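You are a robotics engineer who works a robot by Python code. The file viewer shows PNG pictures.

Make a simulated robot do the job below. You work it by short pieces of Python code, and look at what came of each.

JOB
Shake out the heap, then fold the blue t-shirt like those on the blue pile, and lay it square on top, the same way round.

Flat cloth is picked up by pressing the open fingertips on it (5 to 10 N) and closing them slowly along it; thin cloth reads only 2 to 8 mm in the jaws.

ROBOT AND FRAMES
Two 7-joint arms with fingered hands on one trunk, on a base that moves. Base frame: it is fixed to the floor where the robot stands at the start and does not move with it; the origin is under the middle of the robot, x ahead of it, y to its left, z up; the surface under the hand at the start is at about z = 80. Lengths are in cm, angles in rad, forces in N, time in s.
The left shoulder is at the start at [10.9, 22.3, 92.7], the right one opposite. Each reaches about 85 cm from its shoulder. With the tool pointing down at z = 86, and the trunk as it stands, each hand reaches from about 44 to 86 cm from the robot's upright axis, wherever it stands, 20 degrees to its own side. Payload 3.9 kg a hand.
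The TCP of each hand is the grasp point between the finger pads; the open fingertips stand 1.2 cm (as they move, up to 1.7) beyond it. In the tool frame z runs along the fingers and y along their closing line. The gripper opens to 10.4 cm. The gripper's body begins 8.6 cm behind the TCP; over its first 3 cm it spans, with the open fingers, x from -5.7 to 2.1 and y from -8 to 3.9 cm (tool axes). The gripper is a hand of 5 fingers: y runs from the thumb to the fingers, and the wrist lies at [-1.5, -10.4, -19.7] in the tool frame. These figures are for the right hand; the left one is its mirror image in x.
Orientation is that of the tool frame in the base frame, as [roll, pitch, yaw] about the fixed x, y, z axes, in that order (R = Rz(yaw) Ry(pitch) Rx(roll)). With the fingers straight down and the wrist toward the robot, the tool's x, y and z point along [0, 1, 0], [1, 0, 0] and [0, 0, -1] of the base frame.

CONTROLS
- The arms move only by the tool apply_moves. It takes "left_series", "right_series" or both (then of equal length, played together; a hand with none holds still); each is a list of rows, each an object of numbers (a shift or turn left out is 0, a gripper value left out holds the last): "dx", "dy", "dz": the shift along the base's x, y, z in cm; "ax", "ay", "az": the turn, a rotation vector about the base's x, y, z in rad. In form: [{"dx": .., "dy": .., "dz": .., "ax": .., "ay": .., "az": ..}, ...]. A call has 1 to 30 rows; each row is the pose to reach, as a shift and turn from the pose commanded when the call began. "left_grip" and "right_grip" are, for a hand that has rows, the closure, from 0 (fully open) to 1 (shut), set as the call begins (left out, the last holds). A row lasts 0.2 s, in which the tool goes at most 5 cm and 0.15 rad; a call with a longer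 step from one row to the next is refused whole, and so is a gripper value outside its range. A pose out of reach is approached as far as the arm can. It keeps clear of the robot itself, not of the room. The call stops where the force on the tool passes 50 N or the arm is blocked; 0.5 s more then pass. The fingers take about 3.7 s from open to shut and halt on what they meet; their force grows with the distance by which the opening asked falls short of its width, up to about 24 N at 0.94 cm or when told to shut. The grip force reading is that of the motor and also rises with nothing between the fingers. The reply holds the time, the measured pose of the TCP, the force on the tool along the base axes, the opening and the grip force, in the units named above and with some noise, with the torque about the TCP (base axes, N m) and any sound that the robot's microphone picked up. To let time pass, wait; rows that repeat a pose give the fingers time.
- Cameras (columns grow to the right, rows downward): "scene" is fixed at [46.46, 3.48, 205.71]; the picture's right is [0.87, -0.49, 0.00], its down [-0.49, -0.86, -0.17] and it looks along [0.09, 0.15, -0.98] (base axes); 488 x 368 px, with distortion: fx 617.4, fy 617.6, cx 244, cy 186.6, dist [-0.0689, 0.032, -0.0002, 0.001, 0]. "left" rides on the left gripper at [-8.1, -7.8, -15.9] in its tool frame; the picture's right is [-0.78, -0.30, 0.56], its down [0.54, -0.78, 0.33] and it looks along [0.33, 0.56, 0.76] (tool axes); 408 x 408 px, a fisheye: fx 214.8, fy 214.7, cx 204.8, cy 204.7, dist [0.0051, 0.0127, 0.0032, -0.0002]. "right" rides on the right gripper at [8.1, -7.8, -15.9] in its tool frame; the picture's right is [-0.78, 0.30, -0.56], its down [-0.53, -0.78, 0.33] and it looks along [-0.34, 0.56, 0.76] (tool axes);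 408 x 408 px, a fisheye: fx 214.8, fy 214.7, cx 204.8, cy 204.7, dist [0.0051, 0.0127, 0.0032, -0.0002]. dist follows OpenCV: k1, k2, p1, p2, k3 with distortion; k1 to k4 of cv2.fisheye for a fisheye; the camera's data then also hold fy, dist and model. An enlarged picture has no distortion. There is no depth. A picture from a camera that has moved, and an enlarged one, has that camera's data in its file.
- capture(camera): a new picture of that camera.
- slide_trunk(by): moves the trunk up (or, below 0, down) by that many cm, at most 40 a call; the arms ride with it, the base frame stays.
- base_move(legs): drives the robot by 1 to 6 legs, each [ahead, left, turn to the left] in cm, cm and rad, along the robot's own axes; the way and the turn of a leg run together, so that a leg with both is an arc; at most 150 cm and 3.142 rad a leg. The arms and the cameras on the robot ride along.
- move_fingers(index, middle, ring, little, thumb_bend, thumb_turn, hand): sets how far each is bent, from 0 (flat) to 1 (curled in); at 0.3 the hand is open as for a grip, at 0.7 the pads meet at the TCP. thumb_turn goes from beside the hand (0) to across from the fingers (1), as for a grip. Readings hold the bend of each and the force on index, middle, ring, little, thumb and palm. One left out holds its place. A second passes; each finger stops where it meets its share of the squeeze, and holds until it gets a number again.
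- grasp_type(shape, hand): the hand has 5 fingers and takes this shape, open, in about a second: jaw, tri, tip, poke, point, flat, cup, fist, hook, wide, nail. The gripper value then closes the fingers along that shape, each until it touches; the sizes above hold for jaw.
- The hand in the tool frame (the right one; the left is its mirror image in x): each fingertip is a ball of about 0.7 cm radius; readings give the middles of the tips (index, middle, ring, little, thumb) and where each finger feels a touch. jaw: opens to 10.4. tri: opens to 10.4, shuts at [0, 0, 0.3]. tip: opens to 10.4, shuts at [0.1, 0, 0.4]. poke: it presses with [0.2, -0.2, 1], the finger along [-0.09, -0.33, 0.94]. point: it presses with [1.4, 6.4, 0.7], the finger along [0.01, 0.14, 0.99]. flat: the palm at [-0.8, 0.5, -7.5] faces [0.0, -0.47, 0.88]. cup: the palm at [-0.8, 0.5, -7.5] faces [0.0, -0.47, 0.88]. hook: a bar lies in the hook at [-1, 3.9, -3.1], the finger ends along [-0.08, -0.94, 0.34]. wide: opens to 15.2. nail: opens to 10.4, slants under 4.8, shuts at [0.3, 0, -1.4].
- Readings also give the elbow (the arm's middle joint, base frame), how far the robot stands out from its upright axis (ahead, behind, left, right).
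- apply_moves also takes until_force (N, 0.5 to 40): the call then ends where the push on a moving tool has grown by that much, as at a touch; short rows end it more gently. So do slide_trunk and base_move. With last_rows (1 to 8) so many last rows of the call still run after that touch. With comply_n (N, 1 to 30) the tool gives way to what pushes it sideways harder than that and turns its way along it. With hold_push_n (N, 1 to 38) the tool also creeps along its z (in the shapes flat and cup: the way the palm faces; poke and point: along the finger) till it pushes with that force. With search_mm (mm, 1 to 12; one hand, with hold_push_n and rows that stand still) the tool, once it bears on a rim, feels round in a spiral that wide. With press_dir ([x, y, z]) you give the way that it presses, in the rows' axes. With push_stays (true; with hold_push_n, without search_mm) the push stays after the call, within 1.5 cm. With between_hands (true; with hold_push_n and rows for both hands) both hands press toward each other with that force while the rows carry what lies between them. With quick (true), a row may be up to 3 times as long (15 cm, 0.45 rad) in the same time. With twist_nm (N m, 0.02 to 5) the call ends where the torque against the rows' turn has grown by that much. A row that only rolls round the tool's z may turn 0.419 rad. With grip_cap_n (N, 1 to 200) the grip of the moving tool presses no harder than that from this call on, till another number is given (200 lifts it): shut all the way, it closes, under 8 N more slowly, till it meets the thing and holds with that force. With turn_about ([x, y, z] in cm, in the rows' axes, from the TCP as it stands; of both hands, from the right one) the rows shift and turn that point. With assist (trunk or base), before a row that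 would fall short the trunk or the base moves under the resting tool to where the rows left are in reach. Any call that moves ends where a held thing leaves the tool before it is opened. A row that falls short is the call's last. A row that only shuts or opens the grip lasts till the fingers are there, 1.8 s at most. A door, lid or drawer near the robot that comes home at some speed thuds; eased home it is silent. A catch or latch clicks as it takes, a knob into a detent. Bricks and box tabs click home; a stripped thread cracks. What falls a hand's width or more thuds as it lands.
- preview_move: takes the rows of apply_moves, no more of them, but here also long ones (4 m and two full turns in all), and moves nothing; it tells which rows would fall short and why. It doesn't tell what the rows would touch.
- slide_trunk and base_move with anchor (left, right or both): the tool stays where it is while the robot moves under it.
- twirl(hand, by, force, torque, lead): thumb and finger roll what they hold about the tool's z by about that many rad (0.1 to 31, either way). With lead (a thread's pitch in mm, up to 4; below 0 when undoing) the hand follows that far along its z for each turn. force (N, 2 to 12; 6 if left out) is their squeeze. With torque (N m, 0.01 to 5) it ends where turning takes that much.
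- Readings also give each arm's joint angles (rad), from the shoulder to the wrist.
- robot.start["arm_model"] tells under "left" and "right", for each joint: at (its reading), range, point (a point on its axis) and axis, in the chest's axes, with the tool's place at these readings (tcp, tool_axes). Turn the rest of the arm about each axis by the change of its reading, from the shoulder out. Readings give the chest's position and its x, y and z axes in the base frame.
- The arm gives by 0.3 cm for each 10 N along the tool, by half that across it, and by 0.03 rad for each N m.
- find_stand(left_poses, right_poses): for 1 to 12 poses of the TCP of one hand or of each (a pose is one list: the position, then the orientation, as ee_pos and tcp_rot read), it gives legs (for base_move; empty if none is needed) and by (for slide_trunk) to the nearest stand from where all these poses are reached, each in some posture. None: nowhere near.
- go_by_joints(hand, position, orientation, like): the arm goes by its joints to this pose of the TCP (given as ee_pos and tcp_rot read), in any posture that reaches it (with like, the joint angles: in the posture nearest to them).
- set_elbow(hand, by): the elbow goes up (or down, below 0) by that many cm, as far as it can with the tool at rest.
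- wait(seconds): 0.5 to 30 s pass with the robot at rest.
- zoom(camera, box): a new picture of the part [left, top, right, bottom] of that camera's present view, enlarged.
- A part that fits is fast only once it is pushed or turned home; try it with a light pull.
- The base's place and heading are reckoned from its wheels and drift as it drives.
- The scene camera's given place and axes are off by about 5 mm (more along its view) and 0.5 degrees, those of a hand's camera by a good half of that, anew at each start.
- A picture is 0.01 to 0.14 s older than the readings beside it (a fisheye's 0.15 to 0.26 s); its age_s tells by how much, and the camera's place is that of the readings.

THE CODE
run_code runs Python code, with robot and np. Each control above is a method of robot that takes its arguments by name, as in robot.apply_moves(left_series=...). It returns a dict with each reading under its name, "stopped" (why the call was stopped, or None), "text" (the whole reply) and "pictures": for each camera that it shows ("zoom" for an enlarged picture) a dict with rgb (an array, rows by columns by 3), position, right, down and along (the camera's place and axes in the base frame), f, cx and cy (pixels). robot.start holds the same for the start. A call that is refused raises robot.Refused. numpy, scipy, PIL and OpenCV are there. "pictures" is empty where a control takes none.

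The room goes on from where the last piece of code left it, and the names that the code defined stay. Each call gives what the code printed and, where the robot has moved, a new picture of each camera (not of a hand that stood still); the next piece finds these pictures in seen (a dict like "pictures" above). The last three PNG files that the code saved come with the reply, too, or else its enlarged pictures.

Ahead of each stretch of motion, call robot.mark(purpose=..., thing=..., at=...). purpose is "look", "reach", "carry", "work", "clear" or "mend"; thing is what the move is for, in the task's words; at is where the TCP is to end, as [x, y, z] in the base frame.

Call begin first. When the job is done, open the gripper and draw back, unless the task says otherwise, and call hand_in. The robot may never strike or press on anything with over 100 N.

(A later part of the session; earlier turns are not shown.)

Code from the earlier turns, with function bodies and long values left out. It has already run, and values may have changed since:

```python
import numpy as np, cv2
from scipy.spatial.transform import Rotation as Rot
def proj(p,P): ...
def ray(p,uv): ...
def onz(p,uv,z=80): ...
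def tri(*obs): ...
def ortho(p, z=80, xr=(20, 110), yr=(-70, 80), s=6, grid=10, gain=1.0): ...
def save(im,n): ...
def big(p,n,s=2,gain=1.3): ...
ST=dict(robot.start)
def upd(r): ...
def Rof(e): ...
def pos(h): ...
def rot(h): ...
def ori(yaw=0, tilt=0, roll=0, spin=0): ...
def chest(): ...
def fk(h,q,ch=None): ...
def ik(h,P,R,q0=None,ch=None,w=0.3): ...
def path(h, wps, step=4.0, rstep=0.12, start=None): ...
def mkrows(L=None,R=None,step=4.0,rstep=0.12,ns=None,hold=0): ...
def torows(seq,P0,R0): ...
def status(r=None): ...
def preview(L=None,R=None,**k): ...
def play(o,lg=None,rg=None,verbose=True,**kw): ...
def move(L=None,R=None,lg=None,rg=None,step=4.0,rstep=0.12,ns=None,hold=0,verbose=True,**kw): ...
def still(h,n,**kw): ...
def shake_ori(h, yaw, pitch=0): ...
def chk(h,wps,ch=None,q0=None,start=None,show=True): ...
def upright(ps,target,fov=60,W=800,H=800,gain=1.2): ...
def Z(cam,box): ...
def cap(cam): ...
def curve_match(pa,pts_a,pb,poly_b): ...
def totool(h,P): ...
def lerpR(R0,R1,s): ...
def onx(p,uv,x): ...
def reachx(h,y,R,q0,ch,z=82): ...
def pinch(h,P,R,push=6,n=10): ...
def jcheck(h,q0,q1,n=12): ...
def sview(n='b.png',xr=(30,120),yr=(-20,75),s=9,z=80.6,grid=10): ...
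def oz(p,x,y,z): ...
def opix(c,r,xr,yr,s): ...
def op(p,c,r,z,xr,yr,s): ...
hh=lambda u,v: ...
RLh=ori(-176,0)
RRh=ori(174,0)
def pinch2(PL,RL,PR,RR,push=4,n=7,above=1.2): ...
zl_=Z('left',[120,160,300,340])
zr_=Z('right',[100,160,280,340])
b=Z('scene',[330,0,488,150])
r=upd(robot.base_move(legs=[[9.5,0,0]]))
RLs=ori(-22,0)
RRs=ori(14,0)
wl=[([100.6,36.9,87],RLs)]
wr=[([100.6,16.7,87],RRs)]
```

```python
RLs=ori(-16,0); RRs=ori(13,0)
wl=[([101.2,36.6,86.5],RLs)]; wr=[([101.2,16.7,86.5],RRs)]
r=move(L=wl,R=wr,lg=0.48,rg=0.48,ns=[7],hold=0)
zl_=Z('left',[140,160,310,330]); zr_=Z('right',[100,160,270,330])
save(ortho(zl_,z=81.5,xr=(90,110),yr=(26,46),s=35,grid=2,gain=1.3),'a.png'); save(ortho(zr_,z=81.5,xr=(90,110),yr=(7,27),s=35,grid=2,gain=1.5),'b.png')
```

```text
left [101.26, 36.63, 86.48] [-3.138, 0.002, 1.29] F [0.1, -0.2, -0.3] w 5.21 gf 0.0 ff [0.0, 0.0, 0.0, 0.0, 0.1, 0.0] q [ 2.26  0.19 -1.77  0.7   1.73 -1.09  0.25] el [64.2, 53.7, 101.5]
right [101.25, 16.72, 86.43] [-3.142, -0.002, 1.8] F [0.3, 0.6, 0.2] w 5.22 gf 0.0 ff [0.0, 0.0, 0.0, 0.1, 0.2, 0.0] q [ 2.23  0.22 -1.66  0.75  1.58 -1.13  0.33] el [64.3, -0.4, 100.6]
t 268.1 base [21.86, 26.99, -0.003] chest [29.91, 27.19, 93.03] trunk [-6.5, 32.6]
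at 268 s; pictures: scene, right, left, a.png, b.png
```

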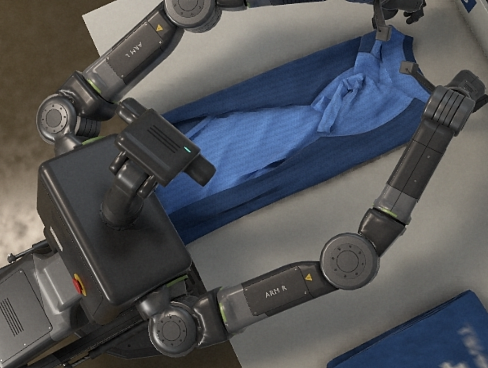

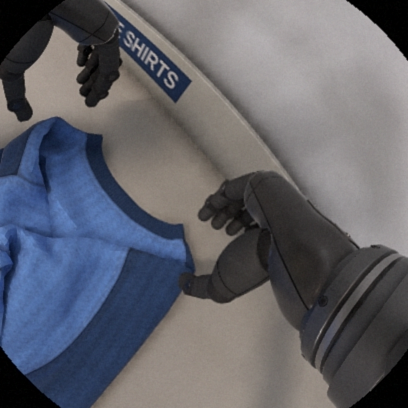

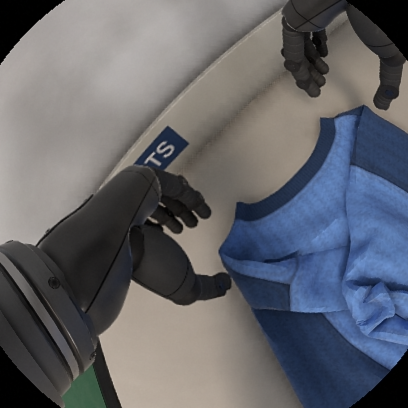

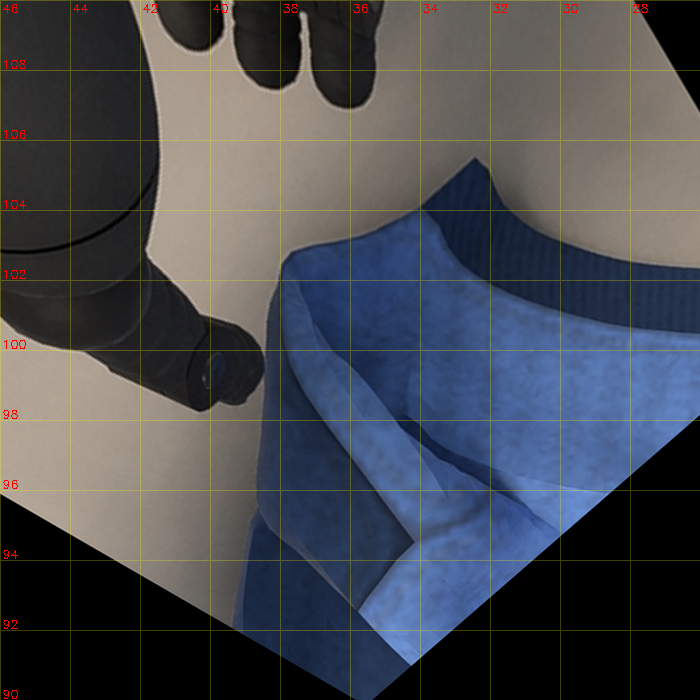

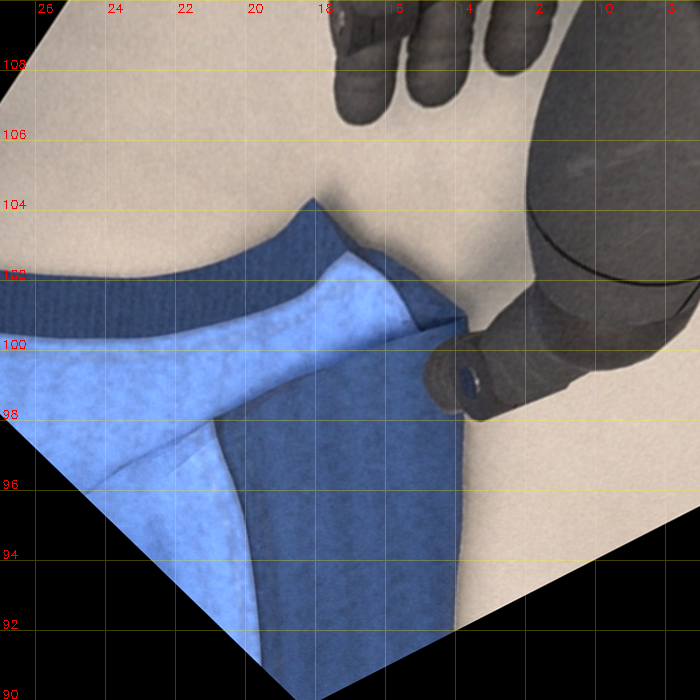

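```python
r=pinch2([101.2,36.3,81.4],RLs,[101.1,15.8,81.4],RRs,push=5,n=9,above=1.4)
zl_=Z('left',[140,180,280,320]); zr_=Z('right',[120,180,260,320]); big(zl_,'a.png',gain=1.3); big(zr_,'b.png',gain=1.5)
```

```text
touch [101.19, 36.26, 81.51] [101.08, 15.82, 81.48] stopped in row 5 (right hand): the force on the tool changed by as much as was asked; the commanded pose now lies on the row's line, as far along as the tool got
press [101.2, 36.25, 81.42] [1.3, -0.6, 3.1] [101.02, 15.79, 81.51] [-0.7, 0.8, 5.2]
left [101.11, 36.29, 81.39] [3.14, 0.003, 1.297] F [-1.7, 0.9, 5.3] w 0.0 gf 24.1 ff [0.0, 0.0, 0.1, 0.0, 0.1, 0.0] q [ 2.21  0.23 -1.83  0.81  1.69 -0.99  0.34] el [64.5, 55.0, 99.6]
right [101.02, 15.76, 81.44] [3.14, 0.004, 1.798] F [-1.7, -0.4, 4.4] w 0.0 gf 24.5 ff [0.0, 0.0, 0.1, 0.1, 0.0, 0.1] q [ 2.15  0.29 -1.67  0.87  1.51 -1.06  0.4 ] el [64.5, -2.6, 98.1]
t 277.0 base [21.87, 26.99, -0.003] chest [29.74, 27.18, 93.07] trunk [-6.5, 32.6]
at 278 s; pictures: scene, right, left, a.png, b.png
```

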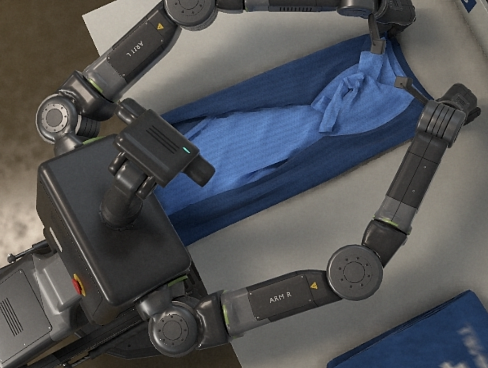

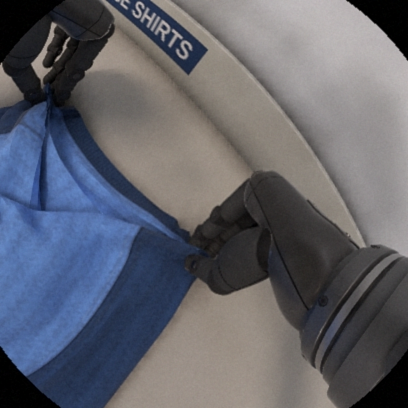

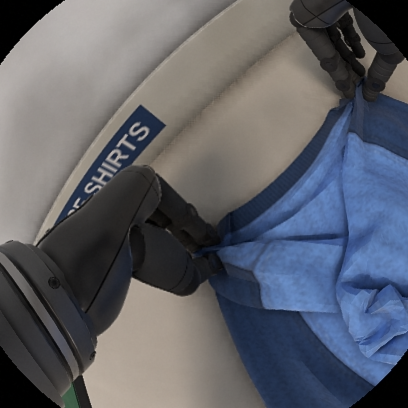

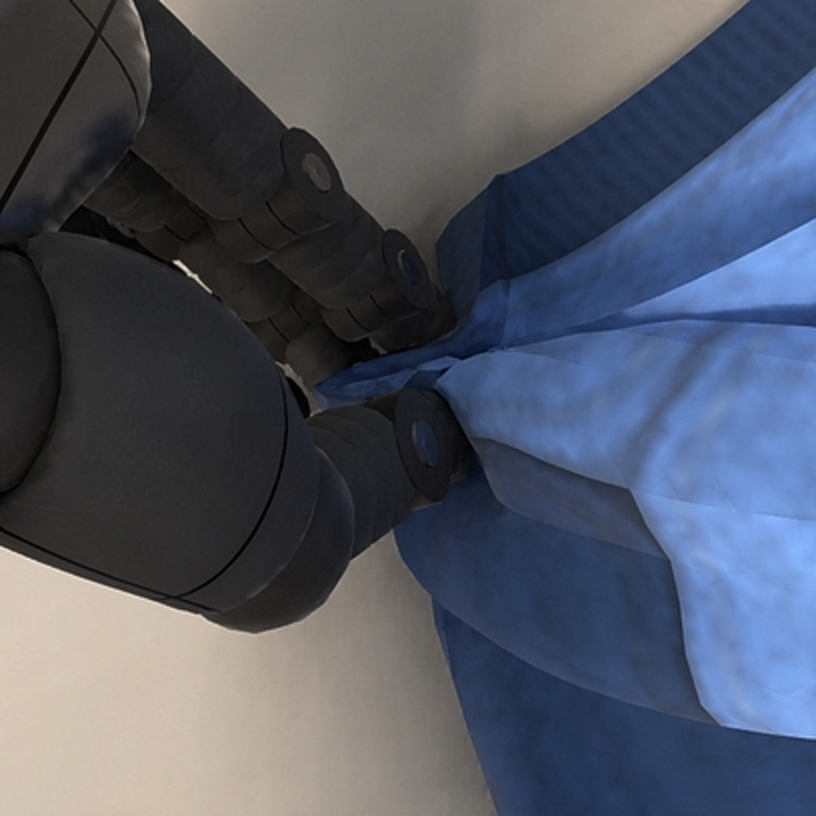

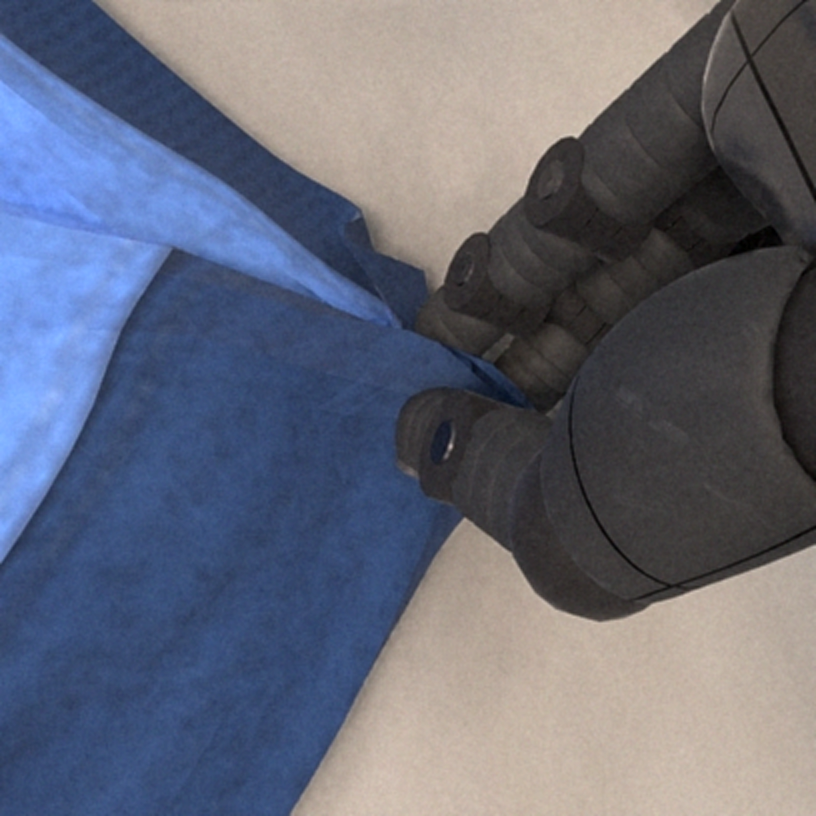

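```python
robot.mark(purpose='work',thing="the t-shirt: fold it in half",at=[37.5,21.6,83])
wl=[([100,36.4,84.5],ori(-17,3)),([71.5,38.9,107.5],ori(-24,30))]; wr=[([99.8,15.9,84.5],ori(13,3)),([69.7,18.5,108.3],ori(14,30))]
chk('left',wl);chk('right',wr); preview(L=wl,R=wr)
r=move(L=wl,R=wr,ns=[3,16],hold=1)
sview()
pl_=cap('left'); ul=upright([pl_],[72,28,95],fov=90,W=900,H=900,gain=1.2); save(ul['rgb'],'a.png')
```

```text
left 0 q [ 2.26  0.29 -1.82  0.93  1.67 -0.97  0.38] err 0.0 0.0 elbow [ 64.  57. 101.] wrist [ 89.  41. 104.]
left 1 q [ 2.89  0.94 -1.62  2.09  1.54 -1.1   0.94] err 0.0 0.0 elbow [ 45.  75. 109.] wrist [ 55.  48. 119.]
right 0 q [ 2.2   0.35 -1.67  0.98  1.48 -1.06  0.47] err 0.0 0.0 elbow [64. -4. 99.] wrist [ 89.  12. 104.]
right 1 q [ 2.81  0.76 -1.42  2.1   1.42 -1.42  1.22] err 0.0 0.0 elbow [ 49. -16. 111.] wrist [ 52.  12. 120.]
preview 11 rows: every row is in reach
left fingertips at the last pose, as now bent (base frame): [[71.4, 38.3, 106.9], [72.0, 39.9, 106.8], [72.7, 41.5, 107.2], [72.9, 42.9, 108.3], [70.4, 39.4, 106.2]]
right fingertips at the last pose, as now bent (base frame): [[69.6, 19.1, 107.7], [70.2, 17.3, 107.7], [70.4, 15.8, 108.0], [70.4, 14.2, 109.2], [68.4, 18.3, 107.0]]
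left [71.49, 38.9, 107.13] [2.621, 0.003, 1.152] F [0.6, -1.0, -0.9] w 0.0 gf 24.0 ff [0.0, 0.0, 0.0, 0.0, 0.1, 0.0] q [ 2.65  0.93 -1.32  2.1   1.47 -1.26  0.94] el [49.0, 74.5, 105.8]
right [69.73, 18.54, 108.06] [2.621, -0.005, 1.811] F [-0.3, 0.3, -0.8] w 0.0 gf 23.7 ff [0.0, 0.1, 0.0, 0.0, 0.0, 0.0] q [ 2.66  0.74 -1.24  2.11  1.36 -1.54  1.21] el [52.1, -15.7, 109.0]
t 284.8 base [21.87, 26.99, -0.003] chest [29.68, 27.21, 93.07] trunk [-6.5, 32.6]
at 287 s; pictures: scene, right, left, b.png, a.png
```

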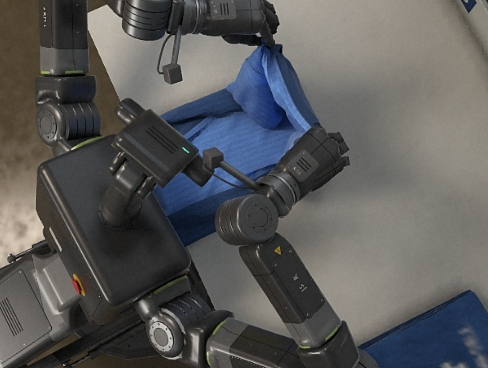

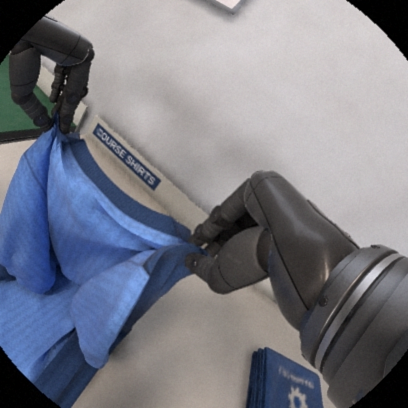

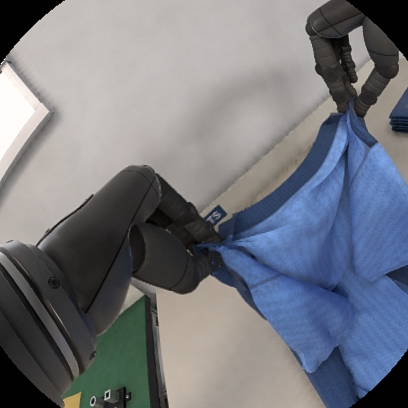

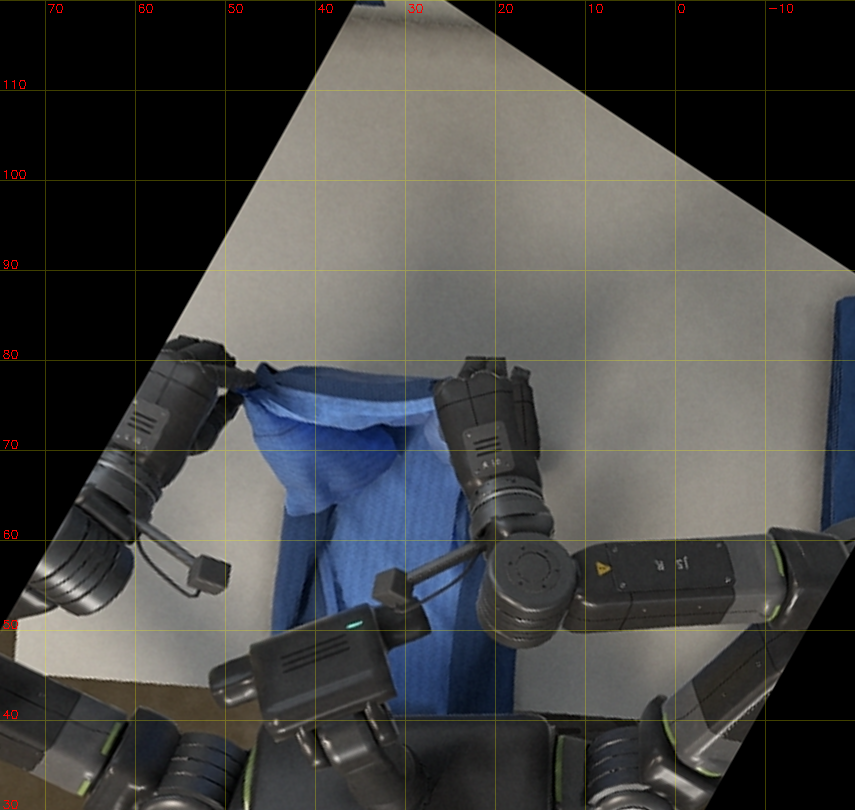

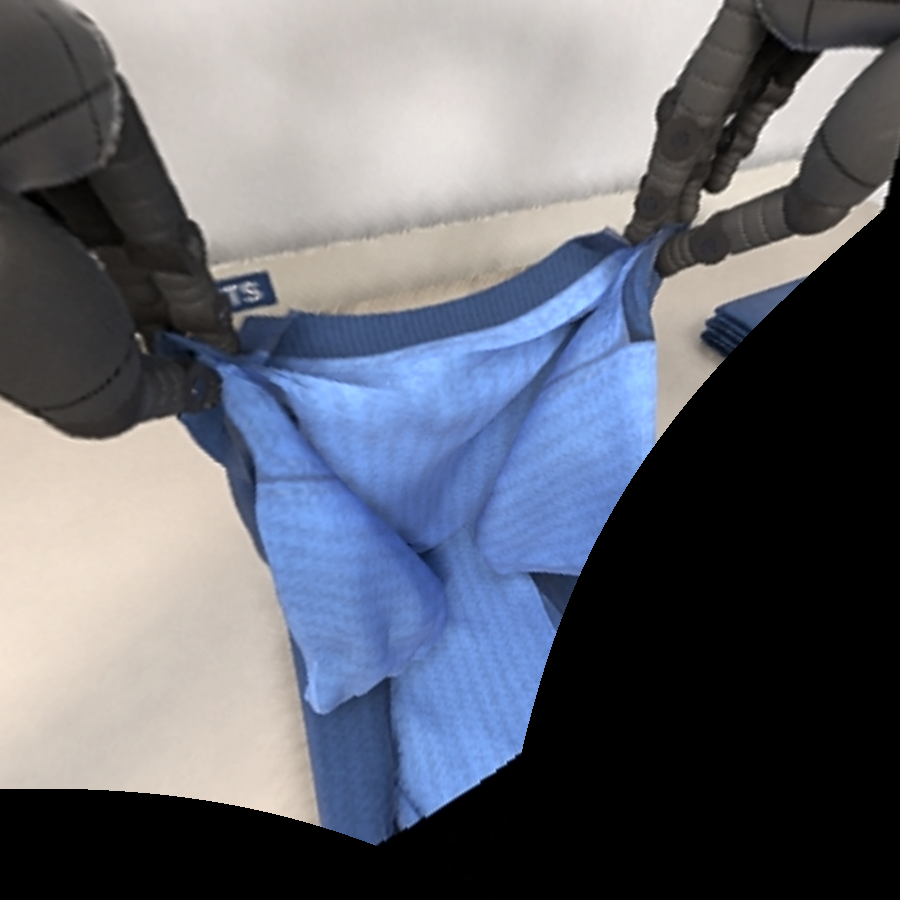

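```python
def chm(bx,by,z):
    s=(125.8-z)/(125.8-92.8); return (np.array([bx-2.8+10.8*s,by,z]),Rot.from_euler('y',0.382*s).as_matrix())
qL=np.array(ST['left_joint angles']);qR=np.array(ST['right_joint angles'])
for bx,z in ((-10,93),(-15,93),(-15,103),(-20,103),(-12,110)):
    print('---',bx,z); ch=chm(bx,30,z)
    chk('left',[([55,40.5,95],ori(-22,40)),([41,42,83],ori(-20,60)),([40,41,79],ori(-15,85)),([55,40,118],ori(-20,45))],ch=ch,q0=qL,start=(np.array([60,40,100.]),ori(-22,35)))
```

```text
--- -10 93
left 0 q [ 2.19  0.88 -1.47  2.02  0.74 -0.89  1.12] err 0.0 0.0 elbow [23. 76. 97.] wrist [ 36.  50. 103.]
left 1 q [ 1.5   1.12 -1.53  2.48 -0.63 -1.02  1.75] err 3.1 0.04 elbow [16. 81. 85.] wrist [24. 52. 82.]
left 2 q [ 1.19  0.92 -1.66  2.32 -1.44 -1.38  1.9 ] err 1.9 0.03 elbow [17. 77. 77.] wrist [21. 48. 70.]
left 3 q [ 2.46  0.63 -1.19  1.57  1.11 -1.11  0.73] err 0.7 0.01 elbow [ 25.  70. 106.] wrist [ 35.  49. 125.]
--- -15 93
left 0 q [ 2.16  0.8  -1.47  1.82  0.76 -0.79  1.03] err 0.0 0.0 elbow [20. 74. 97.] wrist [ 36.  50. 103.]
left 1 q [ 1.5   1.08 -1.42  2.44 -0.47 -1.01  1.65] err 0.0 0.0 elbow [12. 80. 84.] wrist [21. 51. 84.]
left 2 q [ 1.2   0.89 -1.54  2.19 -1.37 -1.27  1.98] err 0.0 0.0 elbow [13. 76. 77.] wrist [21. 48. 70.]
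left 3 q [ 2.46  0.57 -1.26  1.38  1.14 -0.99  0.64] err 0.0 0.0 elbow [ 21.  68. 106.] wrist [ 35.  49. 125.]
--- -15 103
left 0 q [ 1.78  0.77 -1.45  1.76  0.46 -0.67  1.13] err 0.0 0.0 elbow [ 18.  74. 101.] wrist [ 36.  50. 103.]
left 1 q [ 0.99  0.96 -1.27  2.18 -0.85 -0.84  1.79] err 0.0 0.0 elbow [ 7. 78. 87.] wrist [21. 51. 84.]
left 2 q [ 0.82  0.74 -1.37  1.81 -1.65 -1.19  2.24] err 0.0 0.0 elbow [ 7. 73. 81.] wrist [21. 48. 70.]
left 3 q [ 2.14  0.64 -1.3   1.54  0.93 -0.86  0.8 ] err 0.0 0.0 elbow [ 19.  70. 111.] wrist [ 35.  49. 125.]
--- -20 103
left 0 q [ 1.78  0.67 -1.45  1.53  0.55 -0.56  1.01] err 0.0 0.0 elbow [ 15.  71. 101.] wrist [ 36.  50. 103.]
left 1 q [ 0.87  0.83 -1.01  2.01 -0.77 -0.64  1.66] err 0.0 0.0 elbow [ 2. 75. 84.] wrist [21. 51. 84.]
left 2 q [ 0.74  0.63 -1.12  1.66 -1.76 -0.99  2.35] err 0.0 0.0 elbow [ 2. 70. 78.] wrist [21. 48. 70.]
left 3 q [ 2.12  0.54 -1.31  1.31  0.99 -0.76  0.66] err 0.0 0.0 elbow [ 16.  67. 111.] wrist [ 35.  49. 125.]
--- -12 110
left 0 q [ 1.49  0.78 -1.41  1.78  0.22 -0.64  1.23] err 0.0 0.0 elbow [ 18.  74. 103.] wrist [ 36.  50. 103.]
left 1 q [ 0.7   0.89 -1.22  2.03 -1.14 -0.79  1.95] err 0.0 0.0 elbow [ 6. 76. 91.] wrist [21. 51. 84.]
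left 2 q [ 0.62  0.64 -1.34  1.57 -1.82 -1.25  2.41] err 0.0 0.0 elbow [ 6. 70. 85.] wrist [21. 48. 70.]
left 3 q [ 1.91  0.72 -1.3   1.72  0.73 -0.84  0.94] err 0.0 0.0 elbow [ 20.  72. 114.] wrist [ 35.  49. 125.]
at 287 s; pictures: none, as the robot has not moved
```

```python
wl=[([67.5,39.2,103.5],ori(-24,36))]; wr=[([65.5,18.8,104],ori(14,36))]
r=move(L=wl,R=wr,ns=[3],verbose=False)
r=upd(robot.base_move(legs=[[-37,4,0]],anchor='both')); status(r); print(r['text'].split('\n')[-1])
sview()
pr=cap('right'); ur=upright([pr],[65,28,92],fov=90,W=900,H=900,gain=1.3); save(ur['rgb'],'a.png')
b=Z('scene',[110,100,240,260]); save(ortho(b,z=80.5,xr=(32,56),yr=(14,50),s=25,grid=2,gain=1.3),'c.png')
```

```text
left [67.24, 39.05, 103.51] [2.511, -0.006, 1.151] F [0.8, -1.1, -0.8] w 0.0 gf 24.6 ff [0.0, 0.1, 0.0, 0.0, 0.0, 0.1] q [ 2.28  0.37 -1.45  0.96  1.37 -0.7   0.3 ] el [25.1, 63.5, 102.3]
right [65.13, 18.69, 103.95] [2.513, 0.001, 1.814] F [-0.5, 0.2, -0.5] w 0.0 gf 24.0 ff [0.0, 0.0, 0.1, 0.0, 0.0, 0.1] q [ 2.28  0.49 -1.41  1.18  1.08 -0.85  0.62] el [23.8, -4.9, 102.0]
t 297.0 base [-15.25, 31.33, -0.001] chest [-7.54, 31.14, 93.15] trunk [-6.6, 32.5]
chest axes: [[0.9298, 0.0003, -0.3681], [-0.0003, 1.0, 0.0002], [0.3681, 0.0, 0.9298]]
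at 297 s; pictures: scene, right, left, b.png, a.png, c.png
```

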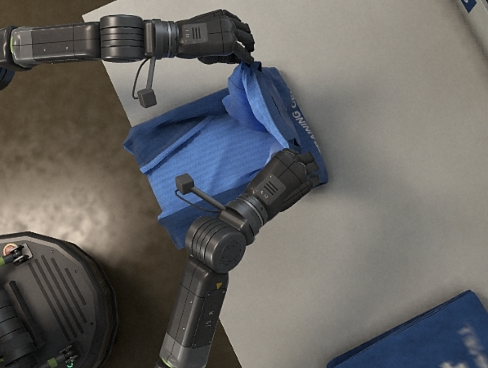

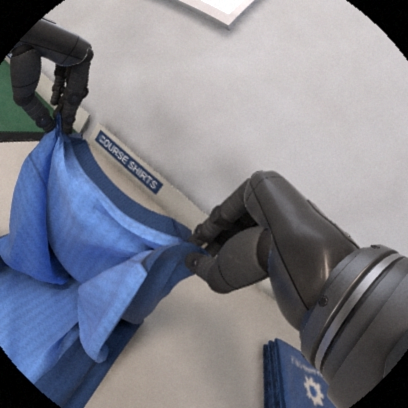

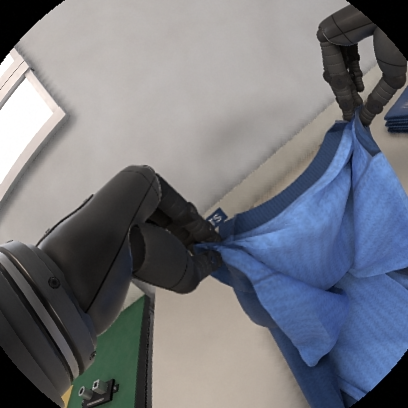

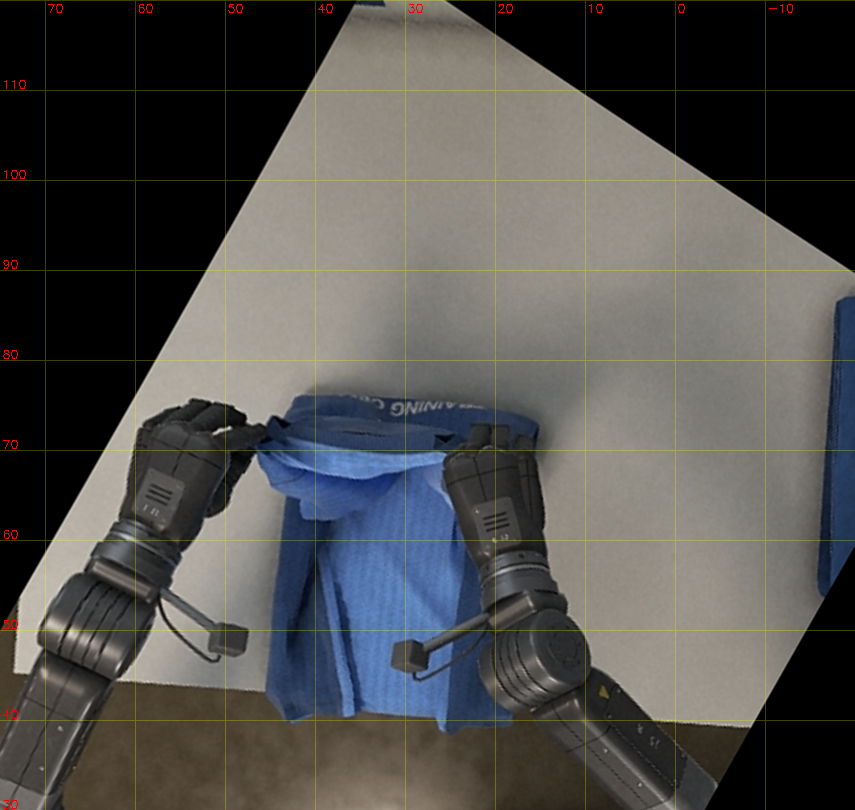

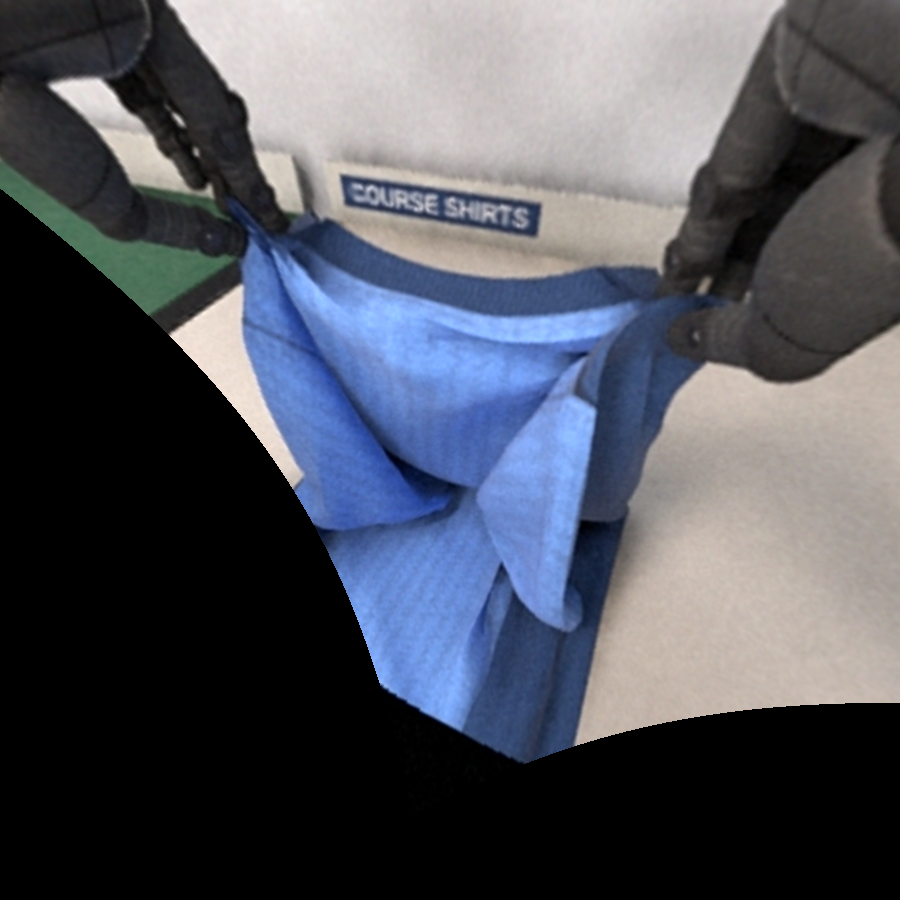

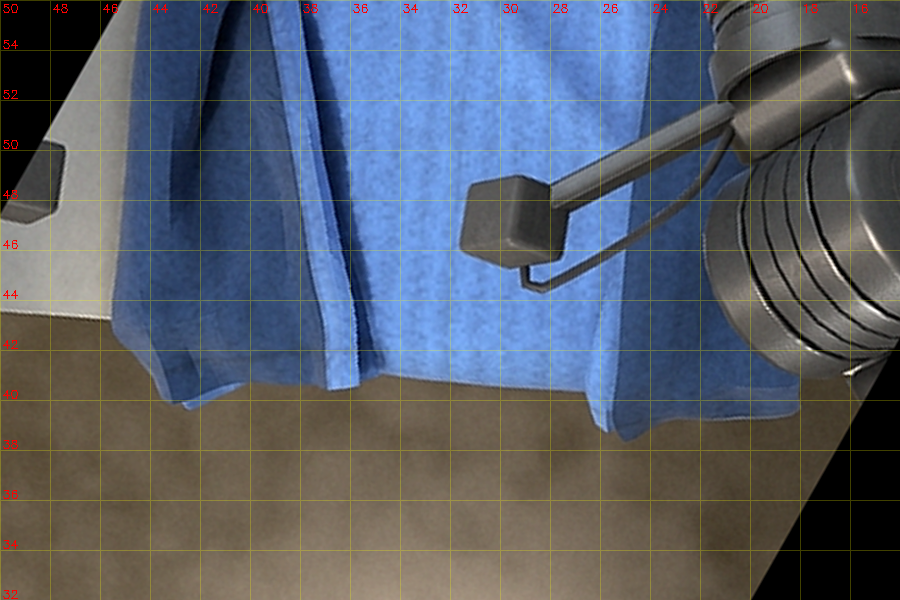

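```python
wl=[([53,40.6,94],ori(-23,45)),([42,41.8,85.5],ori(-20,55))]; wr=[([50.5,20.2,94.3],ori(13,45)),([39,21.4,85.5],ori(10,55))]
chk('left',wl);chk('right',wr); preview(L=wl,R=wr)
r=move(L=wl,R=wr,ns=[8,7],hold=2)
sview(xr=(25,90),yr=(0,65),s=13,z=81.5,grid=5)
```

```text
left 0 q [ 2.    0.82 -1.36  1.93  0.56 -0.81  1.11] err 0.0 0.0 elbow [20. 76. 94.] wrist [ 34.  50. 101.]
left 1 q [ 1.59  1.01 -1.33  2.42 -0.15 -1.03  1.48] err 0.0 0.0 elbow [14. 80. 86.] wrist [22. 51. 88.]
right 0 q [ 2.06  0.82 -1.39  2.07  0.46 -1.09  1.28] err 0.0 0.0 elbow [ 20. -14.  95.] wrist [ 30.  14. 101.]
right 1 q [ 1.74  0.82 -1.53  2.48 -0.2  -1.49  1.53] err 1.3 0.0 elbow [ 19. -14.  87.] wrist [19. 17. 88.]
preview 9 rows: right hand would fall short: row 9 (row 9: joint 4 at its end (1 is at the shoulder); short by 0.7 cm and 0.0 rad; the last pose is in reach with the trunk moved by 5.0 cm; with assist the robot looks for a place from which the rows are in reach)
left fingertips at the last pose, as now bent (base frame): [[42.1, 41.1, 85.4], [42.4, 42.8, 85.1], [42.9, 44.5, 85.5], [42.5, 46.1, 86.4], [41.4, 42.0, 84.3]]
right fingertips at the last pose, as now bent (base frame): [[39.2, 22.0, 85.4], [39.5, 20.2, 85.3], [39.4, 18.6, 85.5], [38.8, 17.0, 86.4], [38.3, 21.4, 84.2]]
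left [41.9, 41.84, 85.48] [2.183, 0.001, 1.224] F [1.5, -1.3, -0.8] w 0.0 gf 24.2 ff [0.0, 0.0, 0.1, 0.0, 0.0, 0.0] q [ 1.67  1.01 -1.42  2.42 -0.16 -1.05  1.52] el [14.1, 80.2, 87.1]
right [39.53, 21.42, 85.86] [2.189, 0.001, 1.747] F [0.1, 0.5, -0.5] w 0.0 gf 23.5 ff [0.1, 0.0, 0.1, 0.0, 0.0, 0.0] q [ 1.8   0.84 -1.57  2.52 -0.16 -1.5   1.56] el [18.8, -14.2, 88.7]
t 300.7 base [-15.25, 31.33, -0.001] chest [-7.74, 31.17, 93.24] trunk [-6.6, 32.5]
at 301 s; pictures: scene, right, left, b.png
```

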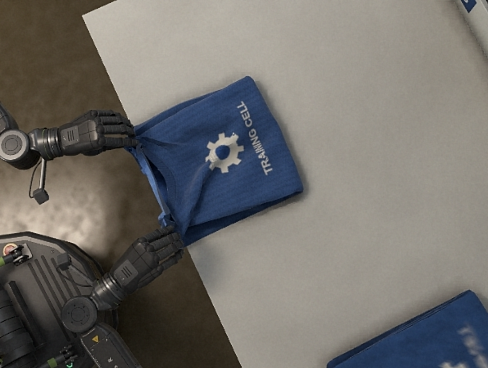

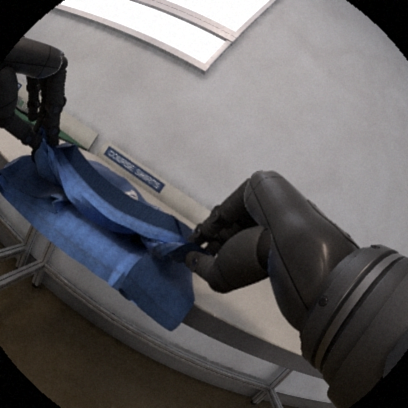

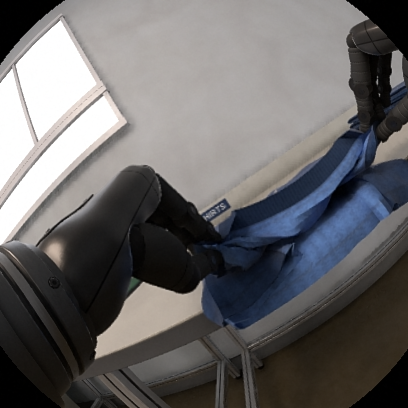

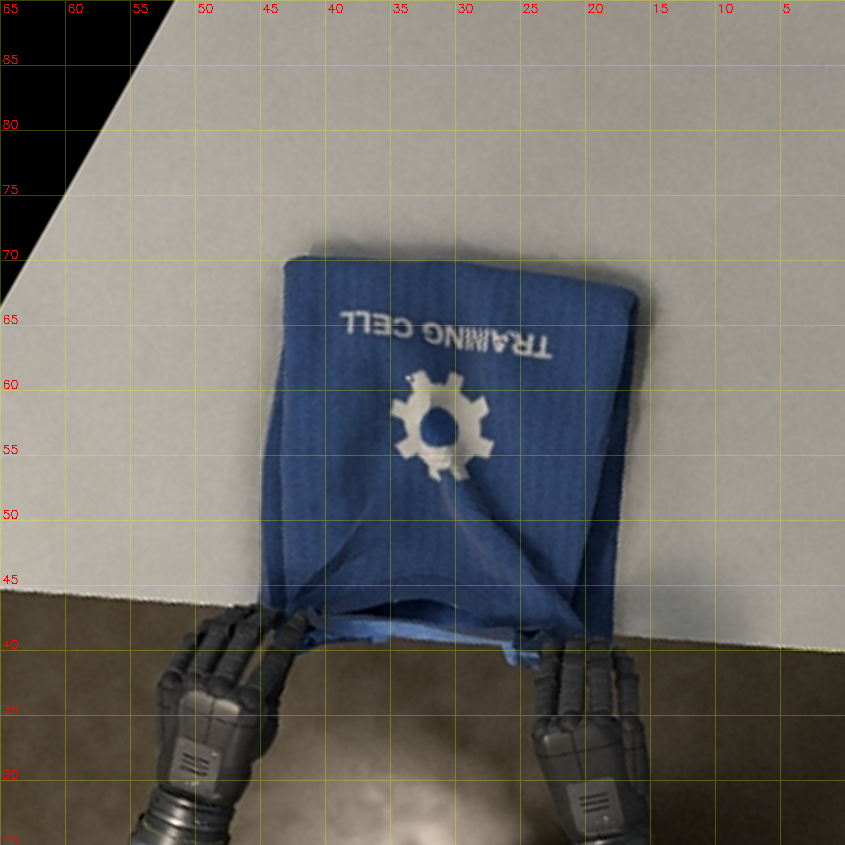

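```python
pr=cap('right'); z=Z('right',[0,120,230,350]); ur=upright([pr,z],[42,29,81],fov=70,W=1000,H=750,gain=2.0); save(ur['rgb'],'a.png')
pl_=cap('left'); z2=Z('left',[180,130,408,358]); ul=upright([pl_,z2],[42,34,81],fov=70,W=1000,H=750,gain=1.7); save(ul['rgb'],'b.png')
b=Z('scene',[110,100,220,260]); save(ortho(b,z=83,xr=(32,56),yr=(14,50),s=25,grid=2,gain=1.5),'c.png')
print(ur['position'],ul['position'])
```

```text
[20.77 26.32 88.78] [22.74 40.11 88.32]
at 301 s; pictures: a.png, b.png, c.png
```

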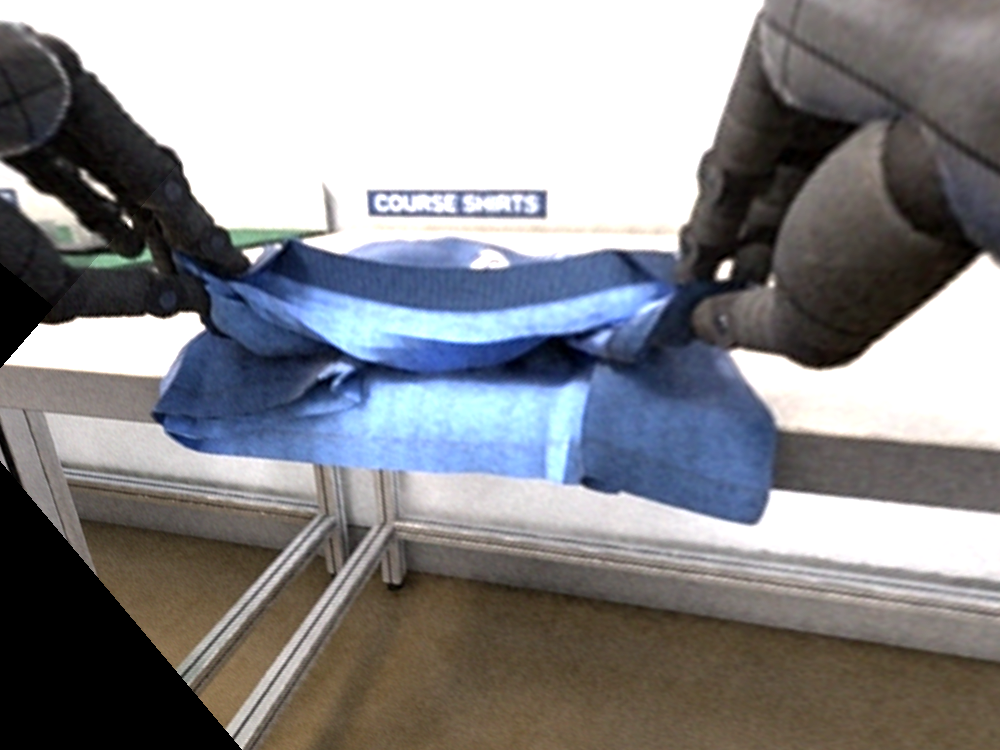

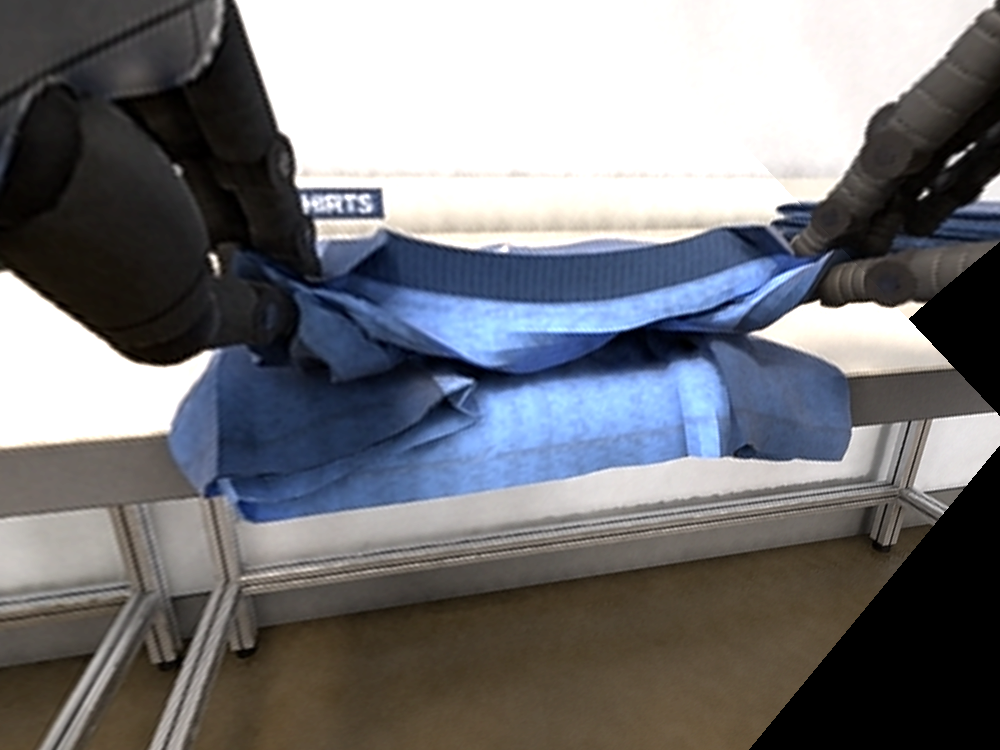

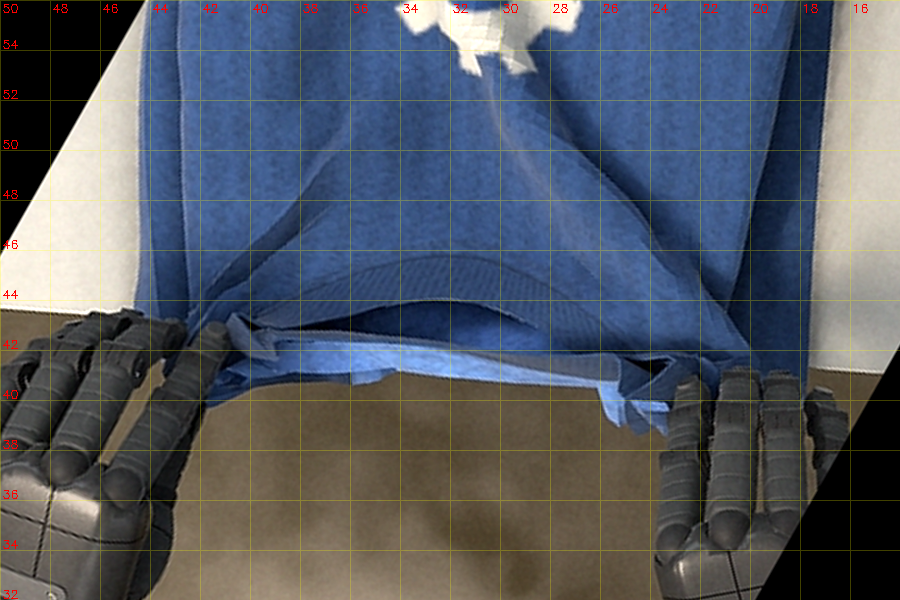

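```python
r=upd(robot.slide_trunk(by=10,anchor='both')); status(r); print(ST['chest axes'])
wl=[([40.3,42.3,82.6],ori(-15,82))]; wr=[([37.8,20.8,82.6],ori(5,82))]
chk('left',wl);chk('right',wr); preview(L=wl,R=wr)
```

```text
left [41.98, 41.79, 85.38] [2.187, 0.001, 1.222] F [1.3, -1.5, -0.9] w 0.0 gf 24.2 ff [0.1, 0.0, 0.1, 0.0, 0.0, 0.0] q [ 1.28  0.91 -1.56  2.11 -0.61 -0.9   1.8 ] el [9.9, 78.2, 94.0]
right [39.6, 21.39, 85.82] [2.19, 0.001, 1.748] F [-0.2, 0.5, -0.3] w 0.0 gf 24.4 ff [0.0, 0.0, 0.0, 0.1, 0.0, 0.0] q [ 1.45  0.79 -1.8   2.21 -0.53 -1.33  1.8 ] el [13.8, -13.1, 96.2]
t 303.3 base [-15.25, 31.33, -0.001] chest [-13.03, 31.17, 104.53] trunk [-16.6, 22.5]
[[0.9828, 0.0002, -0.1847], [-0.0003, 1.0, -0.0002], [0.1847, 0.0002, 0.9828]]
left 0 q [ 1.01  0.76 -1.61  1.83 -1.42 -1.26  2.22] err 0.0 0.0 elbow [ 9. 75. 87.] wrist [20. 49. 75.]
right 0 q [ 1.21  0.64 -1.92  1.9  -1.22 -1.65  2.02] err 0.0 0.0 elbow [14. -9. 89.] wrist [17. 17. 75.]
preview 5 rows: every row is in reach
left fingertips at the last pose, as now bent (base frame): [[40.5, 41.7, 83.0], [40.8, 43.3, 82.4], [41.0, 45.1, 82.7], [40.2, 46.7, 83.1], [40.2, 42.4, 81.5]]
right fingertips at the last pose, as now bent (base frame): [[38.1, 21.4, 82.7], [38.4, 19.5, 82.7], [38.0, 18.0, 82.7], [37.0, 16.4, 83.1], [37.7, 20.9, 81.2]]
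at 304 s; pictures: scene
```

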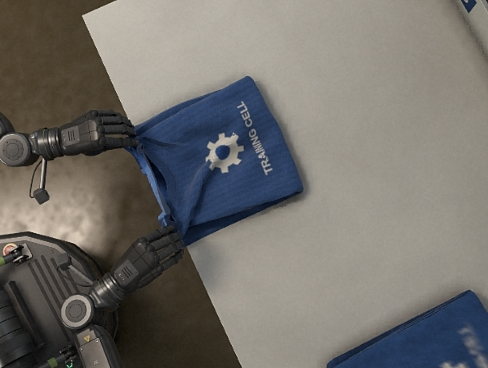

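```python
r=move(L=wl,R=wr,ns=[6],hold=2)
sview(xr=(25,90),yr=(0,65),s=13,z=81.5,grid=5)
pr=cap('right'); z=Z('right',[0,120,230,350]); ur=upright([pr,z],[41,29,80],fov=70,W=1000,H=750,gain=2.0); save(ur['rgb'],'a.png')
pl_=cap('left'); z2=Z('left',[180,130,408,358]); ul=upright([pl_,z2],[42,34,80],fov=70,W=1000,H=750,gain=1.7); save(ul['rgb'],'c.png')
```

```text
left [40.26, 42.34, 82.67] [1.705, 0.001, 1.309] F [2.0, -1.8, -0.4] w 0.0 gf 23.5 ff [0.1, 0.0, 0.1, 0.0, 0.0, 0.1] q [ 0.98  0.76 -1.57  1.83 -1.44 -1.24  2.22] el [8.6, 74.7, 86.6]
right [37.76, 20.76, 82.71] [1.709, 0.003, 1.657] F [-0.3, 1.5, -0.1] w 0.0 gf 23.7 ff [0.1, 0.1, 0.0, 0.0, 0.1, 0.1] q [ 1.2   0.64 -1.92  1.9  -1.23 -1.65  2.02] el [13.5, -9.3, 89.1]
t 308.1 base [-15.25, 31.33, -0.001] chest [-13.14, 31.18, 104.72] trunk [-16.6, 22.5]
at 308 s; pictures: scene, right, left, b.png, a.png, c.png
```

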